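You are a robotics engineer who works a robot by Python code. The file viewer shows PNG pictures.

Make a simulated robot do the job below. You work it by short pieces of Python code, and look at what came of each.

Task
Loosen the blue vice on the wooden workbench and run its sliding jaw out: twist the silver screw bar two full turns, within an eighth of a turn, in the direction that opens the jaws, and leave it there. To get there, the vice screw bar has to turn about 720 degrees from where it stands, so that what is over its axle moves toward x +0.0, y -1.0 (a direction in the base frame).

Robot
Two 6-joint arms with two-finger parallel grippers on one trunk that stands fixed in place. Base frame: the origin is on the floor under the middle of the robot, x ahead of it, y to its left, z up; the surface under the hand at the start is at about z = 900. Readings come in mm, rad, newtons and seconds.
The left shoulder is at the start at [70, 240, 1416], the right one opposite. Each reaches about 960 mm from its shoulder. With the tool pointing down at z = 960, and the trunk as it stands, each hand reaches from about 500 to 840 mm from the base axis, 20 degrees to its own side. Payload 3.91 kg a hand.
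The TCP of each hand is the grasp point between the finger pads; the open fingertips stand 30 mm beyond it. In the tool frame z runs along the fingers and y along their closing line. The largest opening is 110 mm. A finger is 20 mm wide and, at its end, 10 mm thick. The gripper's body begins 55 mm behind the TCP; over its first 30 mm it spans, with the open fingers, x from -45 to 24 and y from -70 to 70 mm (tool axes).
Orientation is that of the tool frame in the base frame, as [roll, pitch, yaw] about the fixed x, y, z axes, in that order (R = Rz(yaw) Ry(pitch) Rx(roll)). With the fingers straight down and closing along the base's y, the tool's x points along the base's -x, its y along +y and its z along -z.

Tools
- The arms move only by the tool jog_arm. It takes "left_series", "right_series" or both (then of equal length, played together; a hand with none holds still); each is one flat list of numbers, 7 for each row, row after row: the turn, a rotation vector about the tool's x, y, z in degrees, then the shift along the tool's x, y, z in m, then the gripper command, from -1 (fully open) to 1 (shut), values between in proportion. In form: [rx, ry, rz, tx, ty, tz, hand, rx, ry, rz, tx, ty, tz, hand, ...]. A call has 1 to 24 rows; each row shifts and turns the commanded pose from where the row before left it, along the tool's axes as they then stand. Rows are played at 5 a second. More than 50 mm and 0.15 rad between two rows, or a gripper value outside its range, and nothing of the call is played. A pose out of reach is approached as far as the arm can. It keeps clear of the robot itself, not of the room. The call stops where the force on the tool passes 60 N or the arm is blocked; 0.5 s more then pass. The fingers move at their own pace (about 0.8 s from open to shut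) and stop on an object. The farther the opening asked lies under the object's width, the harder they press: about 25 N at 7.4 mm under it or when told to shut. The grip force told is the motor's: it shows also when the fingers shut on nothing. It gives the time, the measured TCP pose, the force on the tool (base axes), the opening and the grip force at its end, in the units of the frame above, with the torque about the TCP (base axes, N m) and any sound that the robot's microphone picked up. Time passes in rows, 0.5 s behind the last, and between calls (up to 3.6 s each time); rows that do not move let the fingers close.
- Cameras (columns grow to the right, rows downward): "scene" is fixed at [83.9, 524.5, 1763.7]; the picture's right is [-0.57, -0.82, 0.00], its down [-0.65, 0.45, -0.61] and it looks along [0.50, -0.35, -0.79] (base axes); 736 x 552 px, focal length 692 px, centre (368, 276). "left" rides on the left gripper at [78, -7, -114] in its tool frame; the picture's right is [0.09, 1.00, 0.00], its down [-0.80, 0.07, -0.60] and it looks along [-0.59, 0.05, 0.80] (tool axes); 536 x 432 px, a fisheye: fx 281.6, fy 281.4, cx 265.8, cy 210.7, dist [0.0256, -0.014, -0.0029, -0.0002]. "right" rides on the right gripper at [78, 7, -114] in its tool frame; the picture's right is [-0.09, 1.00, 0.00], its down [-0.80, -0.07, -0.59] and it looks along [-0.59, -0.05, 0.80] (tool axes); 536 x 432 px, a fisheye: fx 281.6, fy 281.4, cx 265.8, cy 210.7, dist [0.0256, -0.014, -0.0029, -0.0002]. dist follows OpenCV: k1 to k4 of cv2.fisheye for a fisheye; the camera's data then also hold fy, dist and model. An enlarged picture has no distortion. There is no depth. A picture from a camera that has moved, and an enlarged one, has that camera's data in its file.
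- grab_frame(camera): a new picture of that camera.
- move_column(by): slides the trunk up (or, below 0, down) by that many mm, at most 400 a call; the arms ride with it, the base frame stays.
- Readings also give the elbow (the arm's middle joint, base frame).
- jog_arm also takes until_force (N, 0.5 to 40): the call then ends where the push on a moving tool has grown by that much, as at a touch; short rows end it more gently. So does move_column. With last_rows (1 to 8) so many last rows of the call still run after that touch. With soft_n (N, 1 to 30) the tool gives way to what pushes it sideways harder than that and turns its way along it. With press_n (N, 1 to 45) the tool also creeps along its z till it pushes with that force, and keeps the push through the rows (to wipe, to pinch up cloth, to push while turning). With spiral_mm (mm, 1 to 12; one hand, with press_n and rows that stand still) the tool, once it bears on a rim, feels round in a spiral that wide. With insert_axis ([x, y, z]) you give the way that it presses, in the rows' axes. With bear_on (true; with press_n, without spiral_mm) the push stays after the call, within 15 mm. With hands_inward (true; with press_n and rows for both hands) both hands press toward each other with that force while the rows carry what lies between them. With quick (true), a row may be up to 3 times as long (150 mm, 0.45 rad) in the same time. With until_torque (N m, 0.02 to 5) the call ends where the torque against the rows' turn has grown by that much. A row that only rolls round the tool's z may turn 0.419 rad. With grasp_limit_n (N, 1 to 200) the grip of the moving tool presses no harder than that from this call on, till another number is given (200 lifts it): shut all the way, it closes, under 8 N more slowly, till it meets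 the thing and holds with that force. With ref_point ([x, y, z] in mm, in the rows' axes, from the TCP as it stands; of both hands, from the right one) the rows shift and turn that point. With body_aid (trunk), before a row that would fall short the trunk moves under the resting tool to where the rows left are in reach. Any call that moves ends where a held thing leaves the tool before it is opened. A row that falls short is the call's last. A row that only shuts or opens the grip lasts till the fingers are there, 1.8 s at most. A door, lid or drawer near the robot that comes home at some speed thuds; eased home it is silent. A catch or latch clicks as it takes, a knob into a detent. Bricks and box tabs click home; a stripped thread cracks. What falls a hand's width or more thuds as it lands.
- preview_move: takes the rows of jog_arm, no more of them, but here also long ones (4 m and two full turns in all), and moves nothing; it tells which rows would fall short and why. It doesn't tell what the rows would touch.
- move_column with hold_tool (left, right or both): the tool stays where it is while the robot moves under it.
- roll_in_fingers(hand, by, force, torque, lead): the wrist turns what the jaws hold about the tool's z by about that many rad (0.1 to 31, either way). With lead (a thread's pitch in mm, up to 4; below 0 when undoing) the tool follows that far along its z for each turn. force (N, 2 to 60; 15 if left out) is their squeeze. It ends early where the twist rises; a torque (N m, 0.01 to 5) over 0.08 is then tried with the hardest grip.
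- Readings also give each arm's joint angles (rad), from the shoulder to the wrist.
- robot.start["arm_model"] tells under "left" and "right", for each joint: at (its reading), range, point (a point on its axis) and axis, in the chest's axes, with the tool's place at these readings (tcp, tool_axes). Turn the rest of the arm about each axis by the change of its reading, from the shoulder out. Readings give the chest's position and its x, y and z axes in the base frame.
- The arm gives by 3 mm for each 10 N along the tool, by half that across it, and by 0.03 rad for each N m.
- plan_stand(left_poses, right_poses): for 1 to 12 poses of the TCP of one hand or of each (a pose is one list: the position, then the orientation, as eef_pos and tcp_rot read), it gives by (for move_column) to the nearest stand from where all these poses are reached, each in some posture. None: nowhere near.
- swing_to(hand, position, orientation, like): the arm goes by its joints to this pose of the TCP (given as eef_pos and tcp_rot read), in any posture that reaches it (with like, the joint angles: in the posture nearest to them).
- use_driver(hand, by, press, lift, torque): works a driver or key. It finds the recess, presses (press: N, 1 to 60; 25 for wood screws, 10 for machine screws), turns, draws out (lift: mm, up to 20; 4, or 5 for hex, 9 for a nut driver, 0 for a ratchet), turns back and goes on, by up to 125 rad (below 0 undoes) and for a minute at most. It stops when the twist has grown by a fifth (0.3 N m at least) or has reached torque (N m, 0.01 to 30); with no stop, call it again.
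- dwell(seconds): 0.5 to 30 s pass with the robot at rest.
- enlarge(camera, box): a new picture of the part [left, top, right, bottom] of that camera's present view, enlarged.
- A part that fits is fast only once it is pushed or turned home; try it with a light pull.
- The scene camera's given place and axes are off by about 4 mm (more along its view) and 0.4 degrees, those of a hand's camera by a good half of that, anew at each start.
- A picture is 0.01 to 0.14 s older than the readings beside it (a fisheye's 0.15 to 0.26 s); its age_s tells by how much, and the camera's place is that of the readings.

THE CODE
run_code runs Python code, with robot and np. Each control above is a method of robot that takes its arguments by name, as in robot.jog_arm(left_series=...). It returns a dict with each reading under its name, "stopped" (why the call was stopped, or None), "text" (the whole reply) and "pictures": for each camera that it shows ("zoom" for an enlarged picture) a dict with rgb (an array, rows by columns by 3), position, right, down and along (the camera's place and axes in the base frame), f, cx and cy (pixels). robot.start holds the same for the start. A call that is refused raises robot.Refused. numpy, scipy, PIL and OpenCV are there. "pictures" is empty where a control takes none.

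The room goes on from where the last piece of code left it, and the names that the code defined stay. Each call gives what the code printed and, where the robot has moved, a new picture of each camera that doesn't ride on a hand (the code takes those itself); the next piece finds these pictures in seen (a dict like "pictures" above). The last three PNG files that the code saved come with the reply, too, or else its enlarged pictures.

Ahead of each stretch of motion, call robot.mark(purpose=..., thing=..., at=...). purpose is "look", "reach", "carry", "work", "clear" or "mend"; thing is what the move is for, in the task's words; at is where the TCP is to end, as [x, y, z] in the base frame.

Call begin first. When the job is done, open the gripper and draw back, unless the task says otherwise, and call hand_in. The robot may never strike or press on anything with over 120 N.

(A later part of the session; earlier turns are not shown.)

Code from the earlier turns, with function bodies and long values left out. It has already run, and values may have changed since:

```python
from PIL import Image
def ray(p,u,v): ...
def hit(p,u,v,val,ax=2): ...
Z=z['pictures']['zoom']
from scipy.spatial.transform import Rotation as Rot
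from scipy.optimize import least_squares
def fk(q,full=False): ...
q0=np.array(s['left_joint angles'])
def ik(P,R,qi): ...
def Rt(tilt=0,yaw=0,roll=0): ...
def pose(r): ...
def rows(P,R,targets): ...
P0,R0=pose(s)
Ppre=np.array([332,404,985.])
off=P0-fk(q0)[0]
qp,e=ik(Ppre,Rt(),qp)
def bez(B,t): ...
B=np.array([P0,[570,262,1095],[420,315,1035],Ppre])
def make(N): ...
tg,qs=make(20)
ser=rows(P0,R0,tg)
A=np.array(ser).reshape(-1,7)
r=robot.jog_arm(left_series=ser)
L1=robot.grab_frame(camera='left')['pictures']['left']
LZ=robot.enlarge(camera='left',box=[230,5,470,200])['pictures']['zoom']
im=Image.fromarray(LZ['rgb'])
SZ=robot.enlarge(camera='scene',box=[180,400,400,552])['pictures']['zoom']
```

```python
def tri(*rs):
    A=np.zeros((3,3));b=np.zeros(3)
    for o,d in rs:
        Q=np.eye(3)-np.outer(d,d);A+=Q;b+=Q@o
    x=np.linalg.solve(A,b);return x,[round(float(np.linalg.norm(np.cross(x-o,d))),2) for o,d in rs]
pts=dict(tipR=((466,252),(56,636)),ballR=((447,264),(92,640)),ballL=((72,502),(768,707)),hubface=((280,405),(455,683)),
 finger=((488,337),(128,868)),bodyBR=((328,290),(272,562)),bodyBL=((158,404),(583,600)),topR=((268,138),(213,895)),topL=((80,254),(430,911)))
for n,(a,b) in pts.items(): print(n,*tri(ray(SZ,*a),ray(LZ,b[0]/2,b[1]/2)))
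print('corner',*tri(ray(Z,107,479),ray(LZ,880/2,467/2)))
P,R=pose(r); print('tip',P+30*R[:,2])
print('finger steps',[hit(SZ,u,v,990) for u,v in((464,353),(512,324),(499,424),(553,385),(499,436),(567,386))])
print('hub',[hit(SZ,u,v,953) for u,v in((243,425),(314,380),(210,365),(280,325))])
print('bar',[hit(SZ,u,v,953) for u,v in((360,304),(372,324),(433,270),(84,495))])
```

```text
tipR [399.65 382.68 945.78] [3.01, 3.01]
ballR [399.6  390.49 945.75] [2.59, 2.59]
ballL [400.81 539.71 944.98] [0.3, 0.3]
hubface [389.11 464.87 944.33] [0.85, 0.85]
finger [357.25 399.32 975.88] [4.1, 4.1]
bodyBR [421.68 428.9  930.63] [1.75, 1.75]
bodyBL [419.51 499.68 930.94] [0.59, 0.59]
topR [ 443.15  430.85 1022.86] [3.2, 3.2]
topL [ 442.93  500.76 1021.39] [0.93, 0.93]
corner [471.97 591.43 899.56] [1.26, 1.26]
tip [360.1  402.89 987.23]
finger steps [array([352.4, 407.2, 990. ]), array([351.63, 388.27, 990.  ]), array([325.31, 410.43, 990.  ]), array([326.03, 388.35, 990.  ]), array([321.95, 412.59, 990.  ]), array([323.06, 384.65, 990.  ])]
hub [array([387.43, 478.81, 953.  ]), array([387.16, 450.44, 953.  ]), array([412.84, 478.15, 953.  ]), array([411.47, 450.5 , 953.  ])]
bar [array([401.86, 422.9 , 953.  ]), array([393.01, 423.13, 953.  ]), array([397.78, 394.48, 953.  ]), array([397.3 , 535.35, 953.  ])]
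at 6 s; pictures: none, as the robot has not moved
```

```python
def proj(p,X):
    d=np.array(X)-p['position'];zz=d@p['along'];return np.array([p['cx']+p['f']*(d@p['right'])/zz,p['cy']+p['f']*(d@p['down'])/zz])
def sh(p,d): q=dict(p);q['position']=np.array(p['position'])+d;return q
for h in (993,997): print(h,hit(SZ,486,335,h))
print('lower tip edge by hand cam',[hit(LZ,64,434,x,0) for x in (355,360,365)])
for dx,dy in((0,0),(5,5),(8,5),(10,5),(10,6),(12,6),(15,6)):
    S=sh(SZ,np.array([dx,dy,0]));print(dx,dy)
    for n in('tipR','ballR','ballL','hubface','bodyBR','bodyBL','topR','topL'):
        a,b=pts[n];print('   ',n,*tri(ray(S,*a),ray(LZ,b[0]/2,b[1]/2)))
FZ=robot.enlarge(camera='scene',box=[300,455,430,552])['pictures']['zoom']
from PIL import ImageDraw
im=Image.fromarray(FZ['rgb']);d=ImageDraw.Draw(im)
S=sh(FZ,np.array([9,5.5,0]))
for tz in (30,0,-55):
    c=[tuple(proj(S,P+R@[a,b,tz])) for a,b in((-10,-10),(-10,10),(10,10),(10,-10),(-10,-10))];d.line(c,fill='red')
im.save('fz.png')
```

```text
993 [352.39 398.17 993.  ]
997 [351.   398.82 997.  ]
lower tip edge by hand cam [array([355.  , 403.26, 974.13]), array([360.  , 403.49, 976.5 ]), array([365.  , 403.72, 978.88])]
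0 0
    tipR [399.65 382.68 945.78] [3.01, 3.01]
    ballR [399.6  390.49 945.75] [2.59, 2.59]
    ballL [400.81 539.71 944.98] [0.3, 0.3]
    hubface [389.11 464.87 944.33] [0.85, 0.85]
    bodyBR [421.68 428.9  930.63] [1.75, 1.75]
    bodyBL [419.51 499.68 930.94] [0.59, 0.59]
    topR [ 443.15  430.85 1022.86] [3.2, 3.2]
    topL [ 442.93  500.76 1021.39] [0.93, 0.93]
5 5
    tipR [404.35 385.06 946.3 ] [0.32, 0.32]
    ballR [404.4  392.95 946.31] [0.0, 0.0]
    ballL [405.81 544.25 945.92] [0.85, 0.85]
    hubface [394.37 468.54 945.24] [0.64, 0.64]
    bodyBR [427.02 431.86 930.88] [0.33, 0.33]
    bodyBL [424.91 503.68 931.36] [0.55, 0.55]
    topR [ 447.56  433.82 1024.79] [0.93, 0.93]
    topL [ 447.48  504.46 1023.62] [0.55, 0.55]
8 5
    tipR [407.14 385.02 946.84] [0.18, 0.18]
    ballR [407.18 392.97 946.86] [0.08, 0.08]
    ballL [408.04 544.92 946.44] [0.01, 0.01]
    hubface [396.95 469.05 945.84] [0.14, 0.14]
    bodyBR [429.84 432.11 931.21] [0.12, 0.12]
    bodyBL [427.43 504.26 931.74] [0.09, 0.09]
    topR [ 449.95  434.1  1026.01] [1.05, 1.05]
    topL [ 449.72  504.96 1024.75] [0.05, 0.05]
10 5
    tipR [409.   384.99 947.2 ] [0.09, 0.09]
    ballR [409.04 392.98 947.23] [0.13, 0.13]
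    ballL [409.53 545.37 946.79] [0.58, 0.58]
    hubface [398.67 469.39 946.23] [0.19, 0.19]
    bodyBR [431.72 432.28 931.43] [0.02, 0.02]
    bodyBL [429.12 504.65 931.99] [0.52, 0.52]
    topR [ 451.55  434.28 1026.82] [1.13, 1.13]
    topL [ 451.21  505.29 1025.5 ] [0.28, 0.28]
10 6
    tipR [409.01 385.48 947.12] [0.4, 0.4]
    ballR [409.07 393.47 947.16] [0.62, 0.62]
    ballL [409.79 546.06 946.8 ] [0.19, 0.19]
    hubface [398.86 469.95 946.22] [0.28, 0.28]
    bodyBR [431.85 432.79 931.37] [0.46, 0.46]
    bodyBL [429.36 505.26 931.95] [0.08, 0.08]
    topR [ 451.63  434.79 1026.81] [0.63, 0.63]
    topL [ 451.37  505.87 1025.57] [0.18, 0.18]
12 6
    tipR [410.87 385.45 947.48] [0.49, 0.49]
    ballR [410.93 393.48 947.52] [0.67, 0.67]
    ballL [411.28 546.5  947.15] [0.76, 0.76]
    hubface [400.58 470.29 946.61] [0.05, 0.05]
    bodyBR [433.73 432.95 931.6 ] [0.32, 0.32]
    bodyBL [431.04 505.65 932.2 ] [0.51, 0.51]
    topR [ 453.23  434.97 1027.62] [0.71, 0.71]
    topL [ 452.87  506.2  1026.33] [0.15, 0.15]
15 6
    tipR [413.66 385.41 948.02] [0.62, 0.62]
    ballR [413.72 393.49 948.07] [0.75, 0.75]
    ballL [413.52 547.17 947.68] [1.62, 1.62]
    hubface [403.16 470.8  947.21] [0.55, 0.55]
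    bodyBR [436.55 433.2  931.93] [0.11, 0.11]
    bodyBL [433.56 506.23 932.57] [1.15, 1.15]
    topR [ 455.62  435.25 1028.84] [0.83, 0.83]
    topL [ 455.11  506.7  1027.46] [0.65, 0.65]
at 6 s; pictures: fz.png
```

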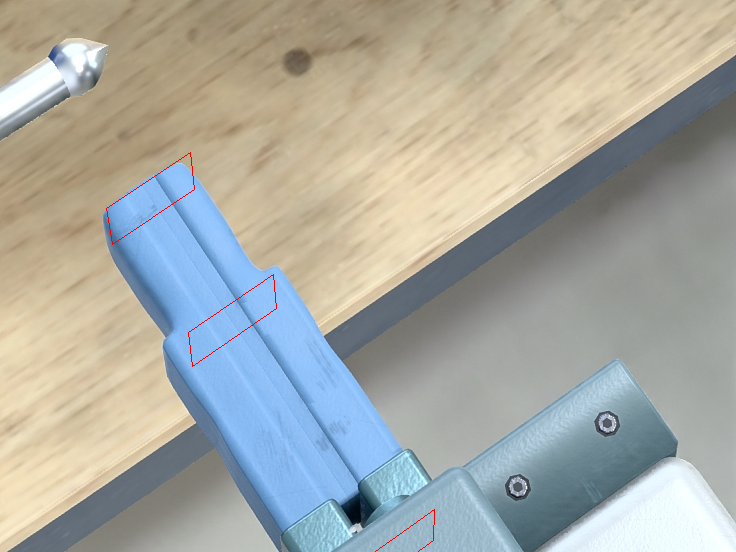

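```python
DS=np.array([8.5,5.3,0]); CY,CZ,RC=469.1,946.6,59.
def circ(phi,x): a=np.radians(phi);return np.array([x,CY-RC*np.cos(a),CZ-RC*np.sin(a)])
Pc,Rc=pose(r)
Pin=circ(-22,391)
B=np.array([Pc,Pc+[25,5,-2],Pin+[-12,1,6],Pin])
tg=[(bez(B,t),Rt(),1.) for t in(.15,.42,.72,1)]
robot.mark(purpose='reach',thing='silver screw bar of the vice',at=[float(x) for x in Pin])
r=robot.jog_arm(left_series=rows(Pc,Rc,tg)); print(r['stopped'],r['left_eef_pos'],Pin,r['left_ft_force'])
Pc,Rc=Pin,Rt()
if r['stopped'] is None and np.linalg.norm(r['left_ft_force'])<4 and np.linalg.norm(np.array(r['left_eef_pos'])-Pin)<5:
    tg=[(circ(a,391),Rt(),1.) for a in np.linspace(-22,14,9)[1:]]
    robot.mark(purpose='work',thing='silver screw bar of the vice',at=[float(x) for x in tg[-1][0]])
    r=robot.jog_arm(left_series=rows(Pc,Rc,tg),until_force=35); print(r['text'],tg[-1][0])
def look():
    global LZn,SZn
    LZn=robot.enlarge(camera='left',box=[100,20,470,260])['pictures']['zoom']
    SZn=robot.enlarge(camera='scene',box=[120,350,360,552])['pictures']['zoom']
    Image.fromarray(LZn['rgb']).save('lz.png');Image.fromarray(SZn['rgb']).save('sz.png')
look()
```

```text
None [390.8, 417.3, 967.3] [391.  414.4 968.7] [-0.3, -0.4, -0.6]
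time: 9.0
left_eef_pos: [391.4, 413.5, 931.7]
left_tcp_rot: [1.189, 1.567, 1.189]
left_ft_force: [0.9, -0.9, 1.6]
left_moment: [0.0, -0.05, 0.0]
left_width: 0.1
left_grip_force: 20.1
left_joint angles: [-0.597, 0.487, 0.0, 1.737, 0.635, 0.459, -0.178]
left_elbow: [-117.8, 432.2, 1104.2]
right_eef_pos: [724.4, -239.2, 1101.6]
right_tcp_rot: [3.14, -0.003, 3.141]
right_ft_force: [0.0, -0.2, 0.3]
right_moment: [0.04, -0.03, 0.0]
right_width: 110.0
right_grip_force: 0.0
right_joint angles: [0.84, 0.0, 0.0, 1.176, 0.0, -2.014, 0.0]
right_elbow: [388.8, -240.4, 1156.4]
left joints allow a turn about the tool's z of: [2.793, -3.142]
trunk travel left (down, up): [-911.0, 29.0]
chest position: [3.7, -0.1, 1416.5]
chest axes: [[1.0, -0.0001, -0.0023], [0.0001, 1.0, -0.0006], [0.0023, 0.0006, 1.0]] [391.   411.85 932.33]
at 9 s; pictures: scene, lz.png, sz.png
```

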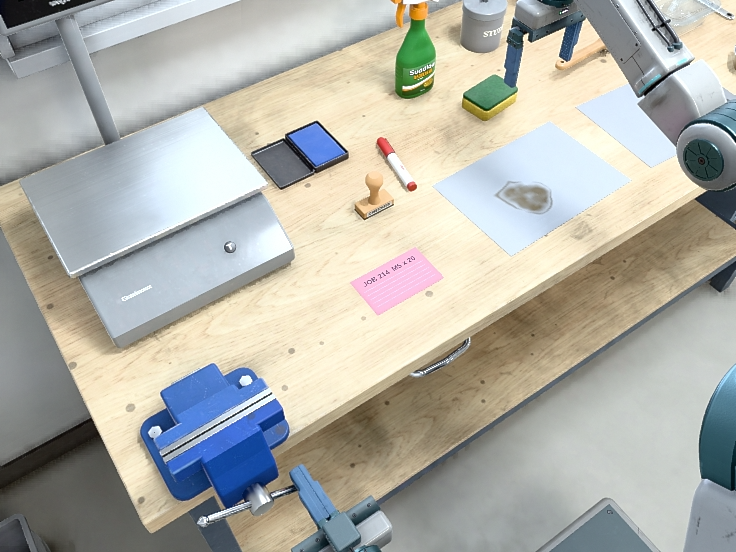

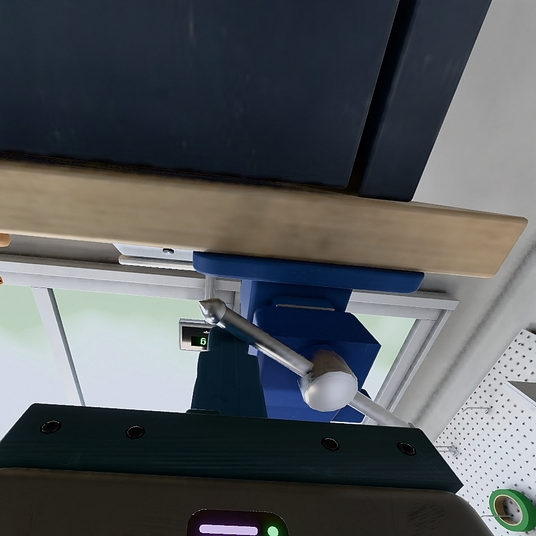

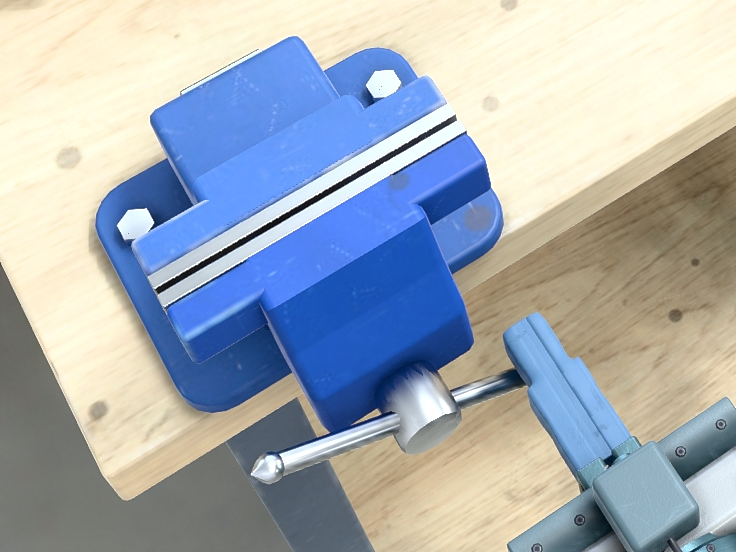

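```python
import cv2
from scipy.ndimage import map_coordinates
def gap(p):
    S=sh(p,DS);g=p['rgb'].astype(float)[:,:,0]
    xs=np.arange(455,510,.1);prof=[]
    for x in xs:
        uv=np.array([proj(S,[x+(y-469)*.007,y,1025]) for y in np.arange(430,510,2.)])
        prof.append(map_coordinates(g,[uv[:,1],uv[:,0]],order=1).mean())
    prof=np.array(prof);th=.65*prof.max();i=np.where(np.diff((prof>th).astype(int)))[0]
    return xs[i]
print(gap(Z),gap(SZn))
b=hit(sh(SZn,DS),269,468,407.5,0);print(b,np.degrees(np.arctan2(b[2]-CZ,b[1]-CY)),np.hypot(b[2]-CZ,b[1]-CY))
b=hit(LZn,213,310,407.5,0);print(b,np.degrees(np.arctan2(CZ-b[2],CY-b[1])),np.hypot(b[2]-CZ,b[1]-CY))
print('hub',hit(LZn,334,391,397,0),'tip',hit(sh(SZn,DS),521,321,942))
```

```text
[475.8 482.2 484.7 491.4] [475.3 481.7 484.7 491.4]
[407.5  534.72 985.89] 30.91147188506877 76.47893618338956
[407.5  403.7  908.35] 30.321349544861796 75.76908140142092
hub [397.   472.51 944.87] tip [420.25 411.55 942.  ]
at 9 s; pictures: none, as the robot has not moved
```

```python
Pc=circ(14,391); LEAD=6.
def crank(a0,a1,x0,N=24,up=2.5,dn=2.5):
    w=np.minimum(1,np.minimum((np.arange(N)+1)/up,(N-np.arange(N))/dn)); T=np.cumsum(w)/w.sum()
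    return [(circ(a0+(a1-a0)*t,x0-LEAD*(a1-a0)*t/360),Rt(),1.) for t in T]
tg=crank(14,374,391)
robot.mark(purpose='work',thing='silver screw bar of the vice',at=[float(x) for x in tg[-1][0]])
r=robot.jog_arm(left_series=rows(Pc,Rc,tg)); print(r['stopped'],r['text'],tg[-1][0]); Pc=tg[-1][0]
look(); print(gap(SZn))
```

```text
None time: 14.4
left_eef_pos: [384.4, 412.1, 930.9]
left_tcp_rot: [1.269, 1.564, 1.269]
left_ft_force: [0.2, 0.3, 1.9]
left_moment: [0.0, -0.04, -0.02]
left_width: 0.1
left_grip_force: 19.4
left_joint angles: [-0.611, 0.485, 0.0, 1.742, 0.634, 0.469, -0.178]
left_elbow: [-120.0, 430.7, 1108.3]
right_eef_pos: [724.1, -239.0, 1101.9]
right_tcp_rot: [3.14, -0.002, 3.141]
right_ft_force: [0.2, 0.2, 0.1]
right_moment: [0.02, 0.0, -0.01]
right_width: 110.0
right_grip_force: 0.0
right_joint angles: [0.84, 0.0, 0.0, 1.176, 0.0, -2.014, 0.0]
right_elbow: [388.8, -240.4, 1156.4]
left joints allow a turn about the tool's z of: [2.793, -3.142]
trunk travel left (down, up): [-911.0, 29.0]
chest position: [3.3, 0.5, 1415.8]
chest axes: [[1.0, -0.0001, -0.0019], [0.0001, 1.0, -0.0007], [0.0019, 0.0007, 1.0]] [385.   411.85 932.33]
[469.3 475.7 484.6 491.4]
at 14 s; pictures: scene, lz.png, sz.png
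```

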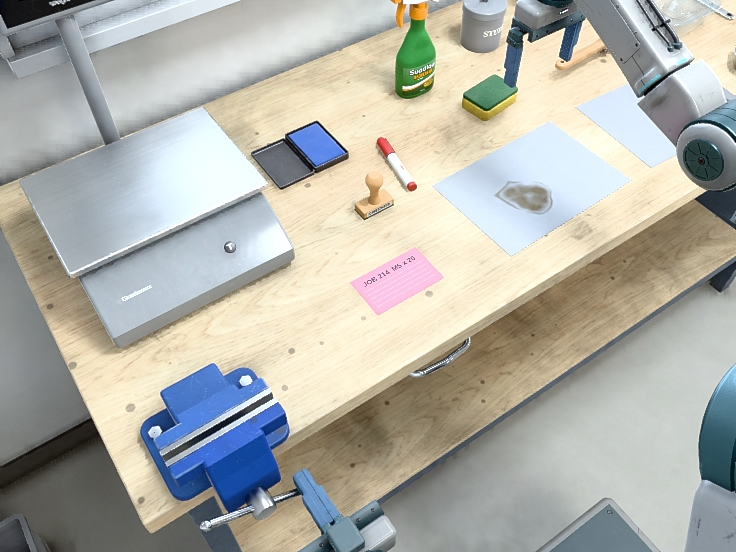

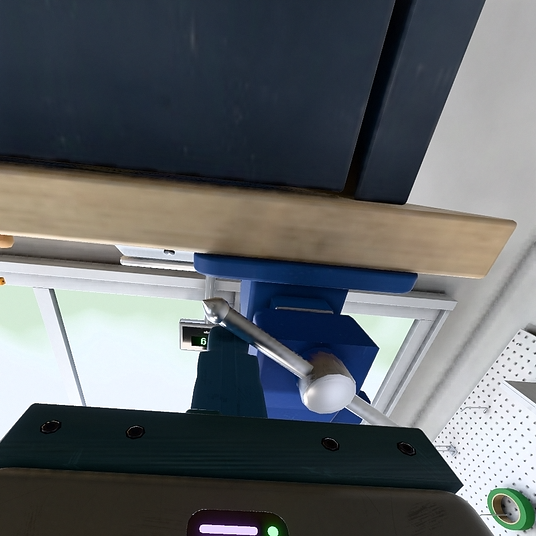

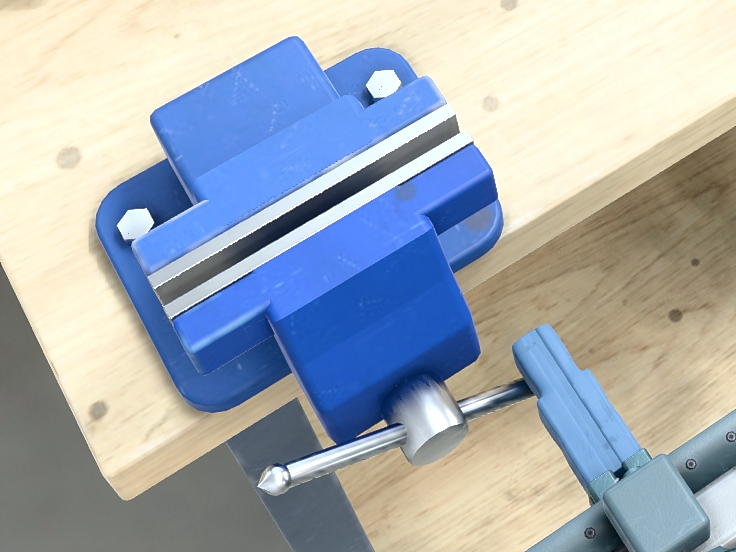

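```python
tg=crank(374,705,385,N=23,dn=3.5)
robot.mark(purpose='work',thing='silver screw bar of the vice',at=[float(x) for x in tg[-1][0]])
r=robot.jog_arm(left_series=rows(Pc,Rc,tg)); print(r['stopped'],r['text'][:330],tg[-1][0]); Pc=tg[-1][0]
look(); g=gap(SZn); print(g,'turned by jaw travel',(475.8-g[0])/6*360)
```

```text
None time: 19.5
left_eef_pos: [379.5, 412.2, 961.0]
left_tcp_rot: [1.237, 1.568, 1.236]
left_ft_force: [-0.3, 1.0, 1.3]
left_moment: [0.0, -0.03, -0.01]
left_width: 0.1
left_grip_force: 20.0
left_joint angles: [-0.665, 0.543, 0.0, 1.841, 0.813, 0.456, -0.323]
left_elbow: [-127.8, 450.3, 1127.0]
right_eef_pos: [724.2, -238.9, 1101.7]
 [379.48 412.11 961.87]
[463.8 470.2 484.6 491.4] turned by jaw travel 719.9999999998806
at 19 s; pictures: scene, lz.png, sz.png
```

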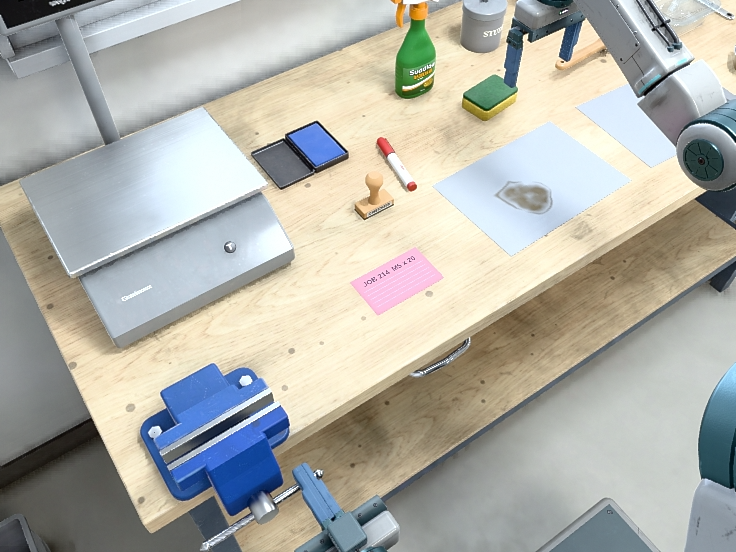

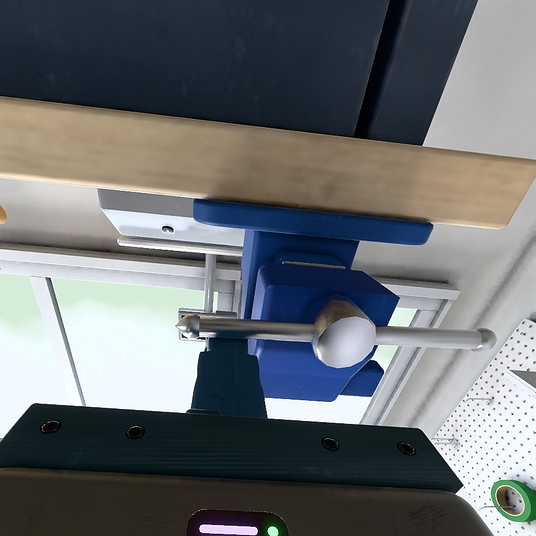

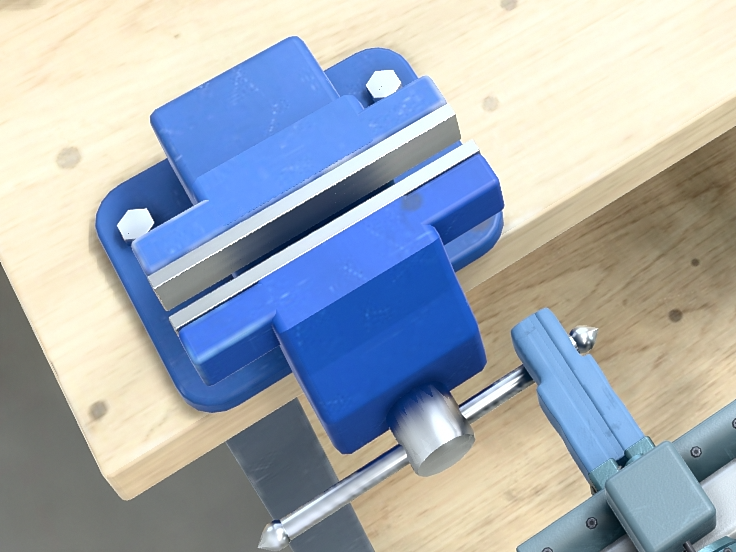

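```python
Pend=np.array([300,408,1005.])
B=np.array([Pc,Pc+[-10,0,20],Pend+[30,1,-10],Pend])
tg=[(bez(B,t),Rt(),g) for t,g in((.12,1),(.32,1),(.55,1),(.77,0),(.93,-1),(1,-1))]
ser=rows(Pc,Rc,tg); pv=robot.preview_move(left_series=ser)['text']; print(pv)
if 'every row is in reach' in pv:
    robot.mark(purpose='clear',thing='silver screw bar of the vice',at=[float(x) for x in Pend])
    r=robot.jog_arm(left_series=ser); print(r['stopped'],r['text'][:330])
look(); g=gap(SZn); print(g,'turned by jaw travel',(475.8-g[0])/6*360)
```

```text
every row is in reach
None time: 21.2
left_eef_pos: [299.9, 412.0, 1003.0]
left_tcp_rot: [2.452, 1.567, 2.447]
left_ft_force: [1.0, -0.8, 0.0]
left_moment: [0.02, 0.03, -0.02]
left_width: 110.0
left_grip_force: 0.0
left_joint angles: [-0.935, 0.674, 0.0, 2.016, 1.012, 0.63, -0.473]
left_elbow: [-176.3, 497.8, 1210.8]
right_eef_pos: [724.3, -238.8, 1101.7]
[463.8 470.2 484.7 491.4] turned by jaw travel 719.9999999998806
at 21 s; pictures: scene, lz.png, sz.png
```

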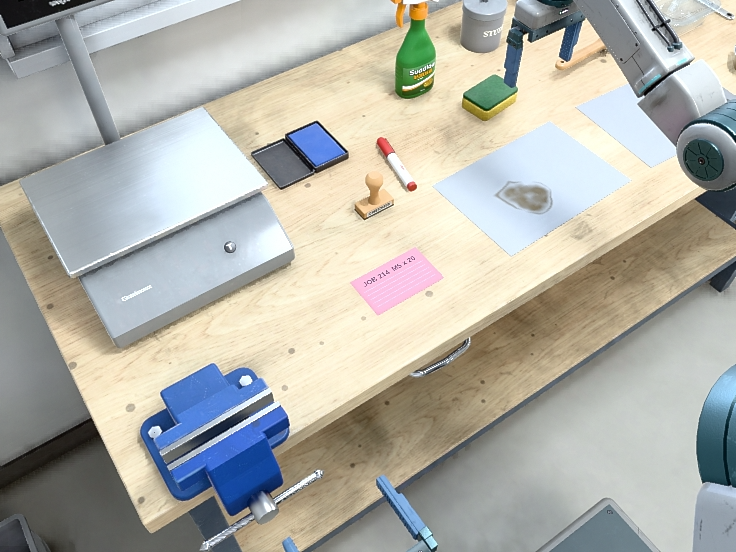

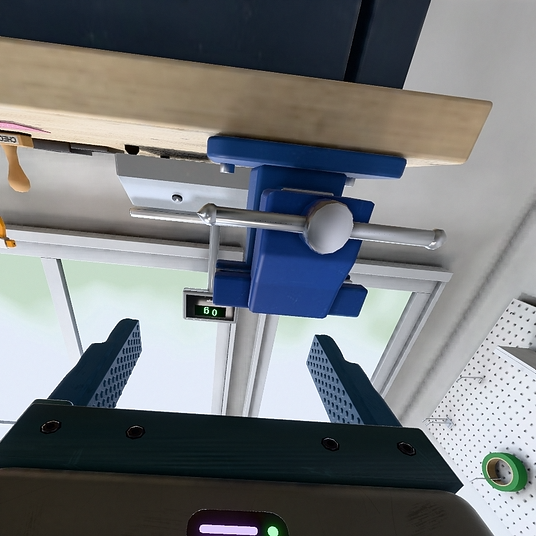

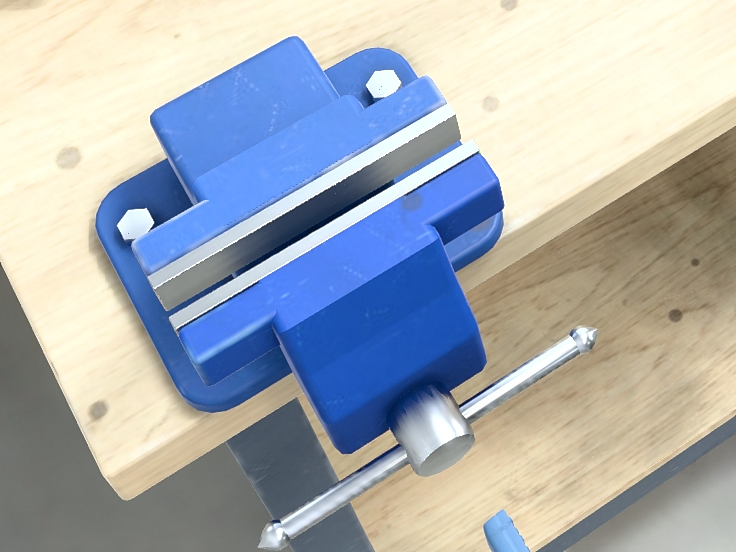

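Request:
hand_in()

```text
Handed in.
```

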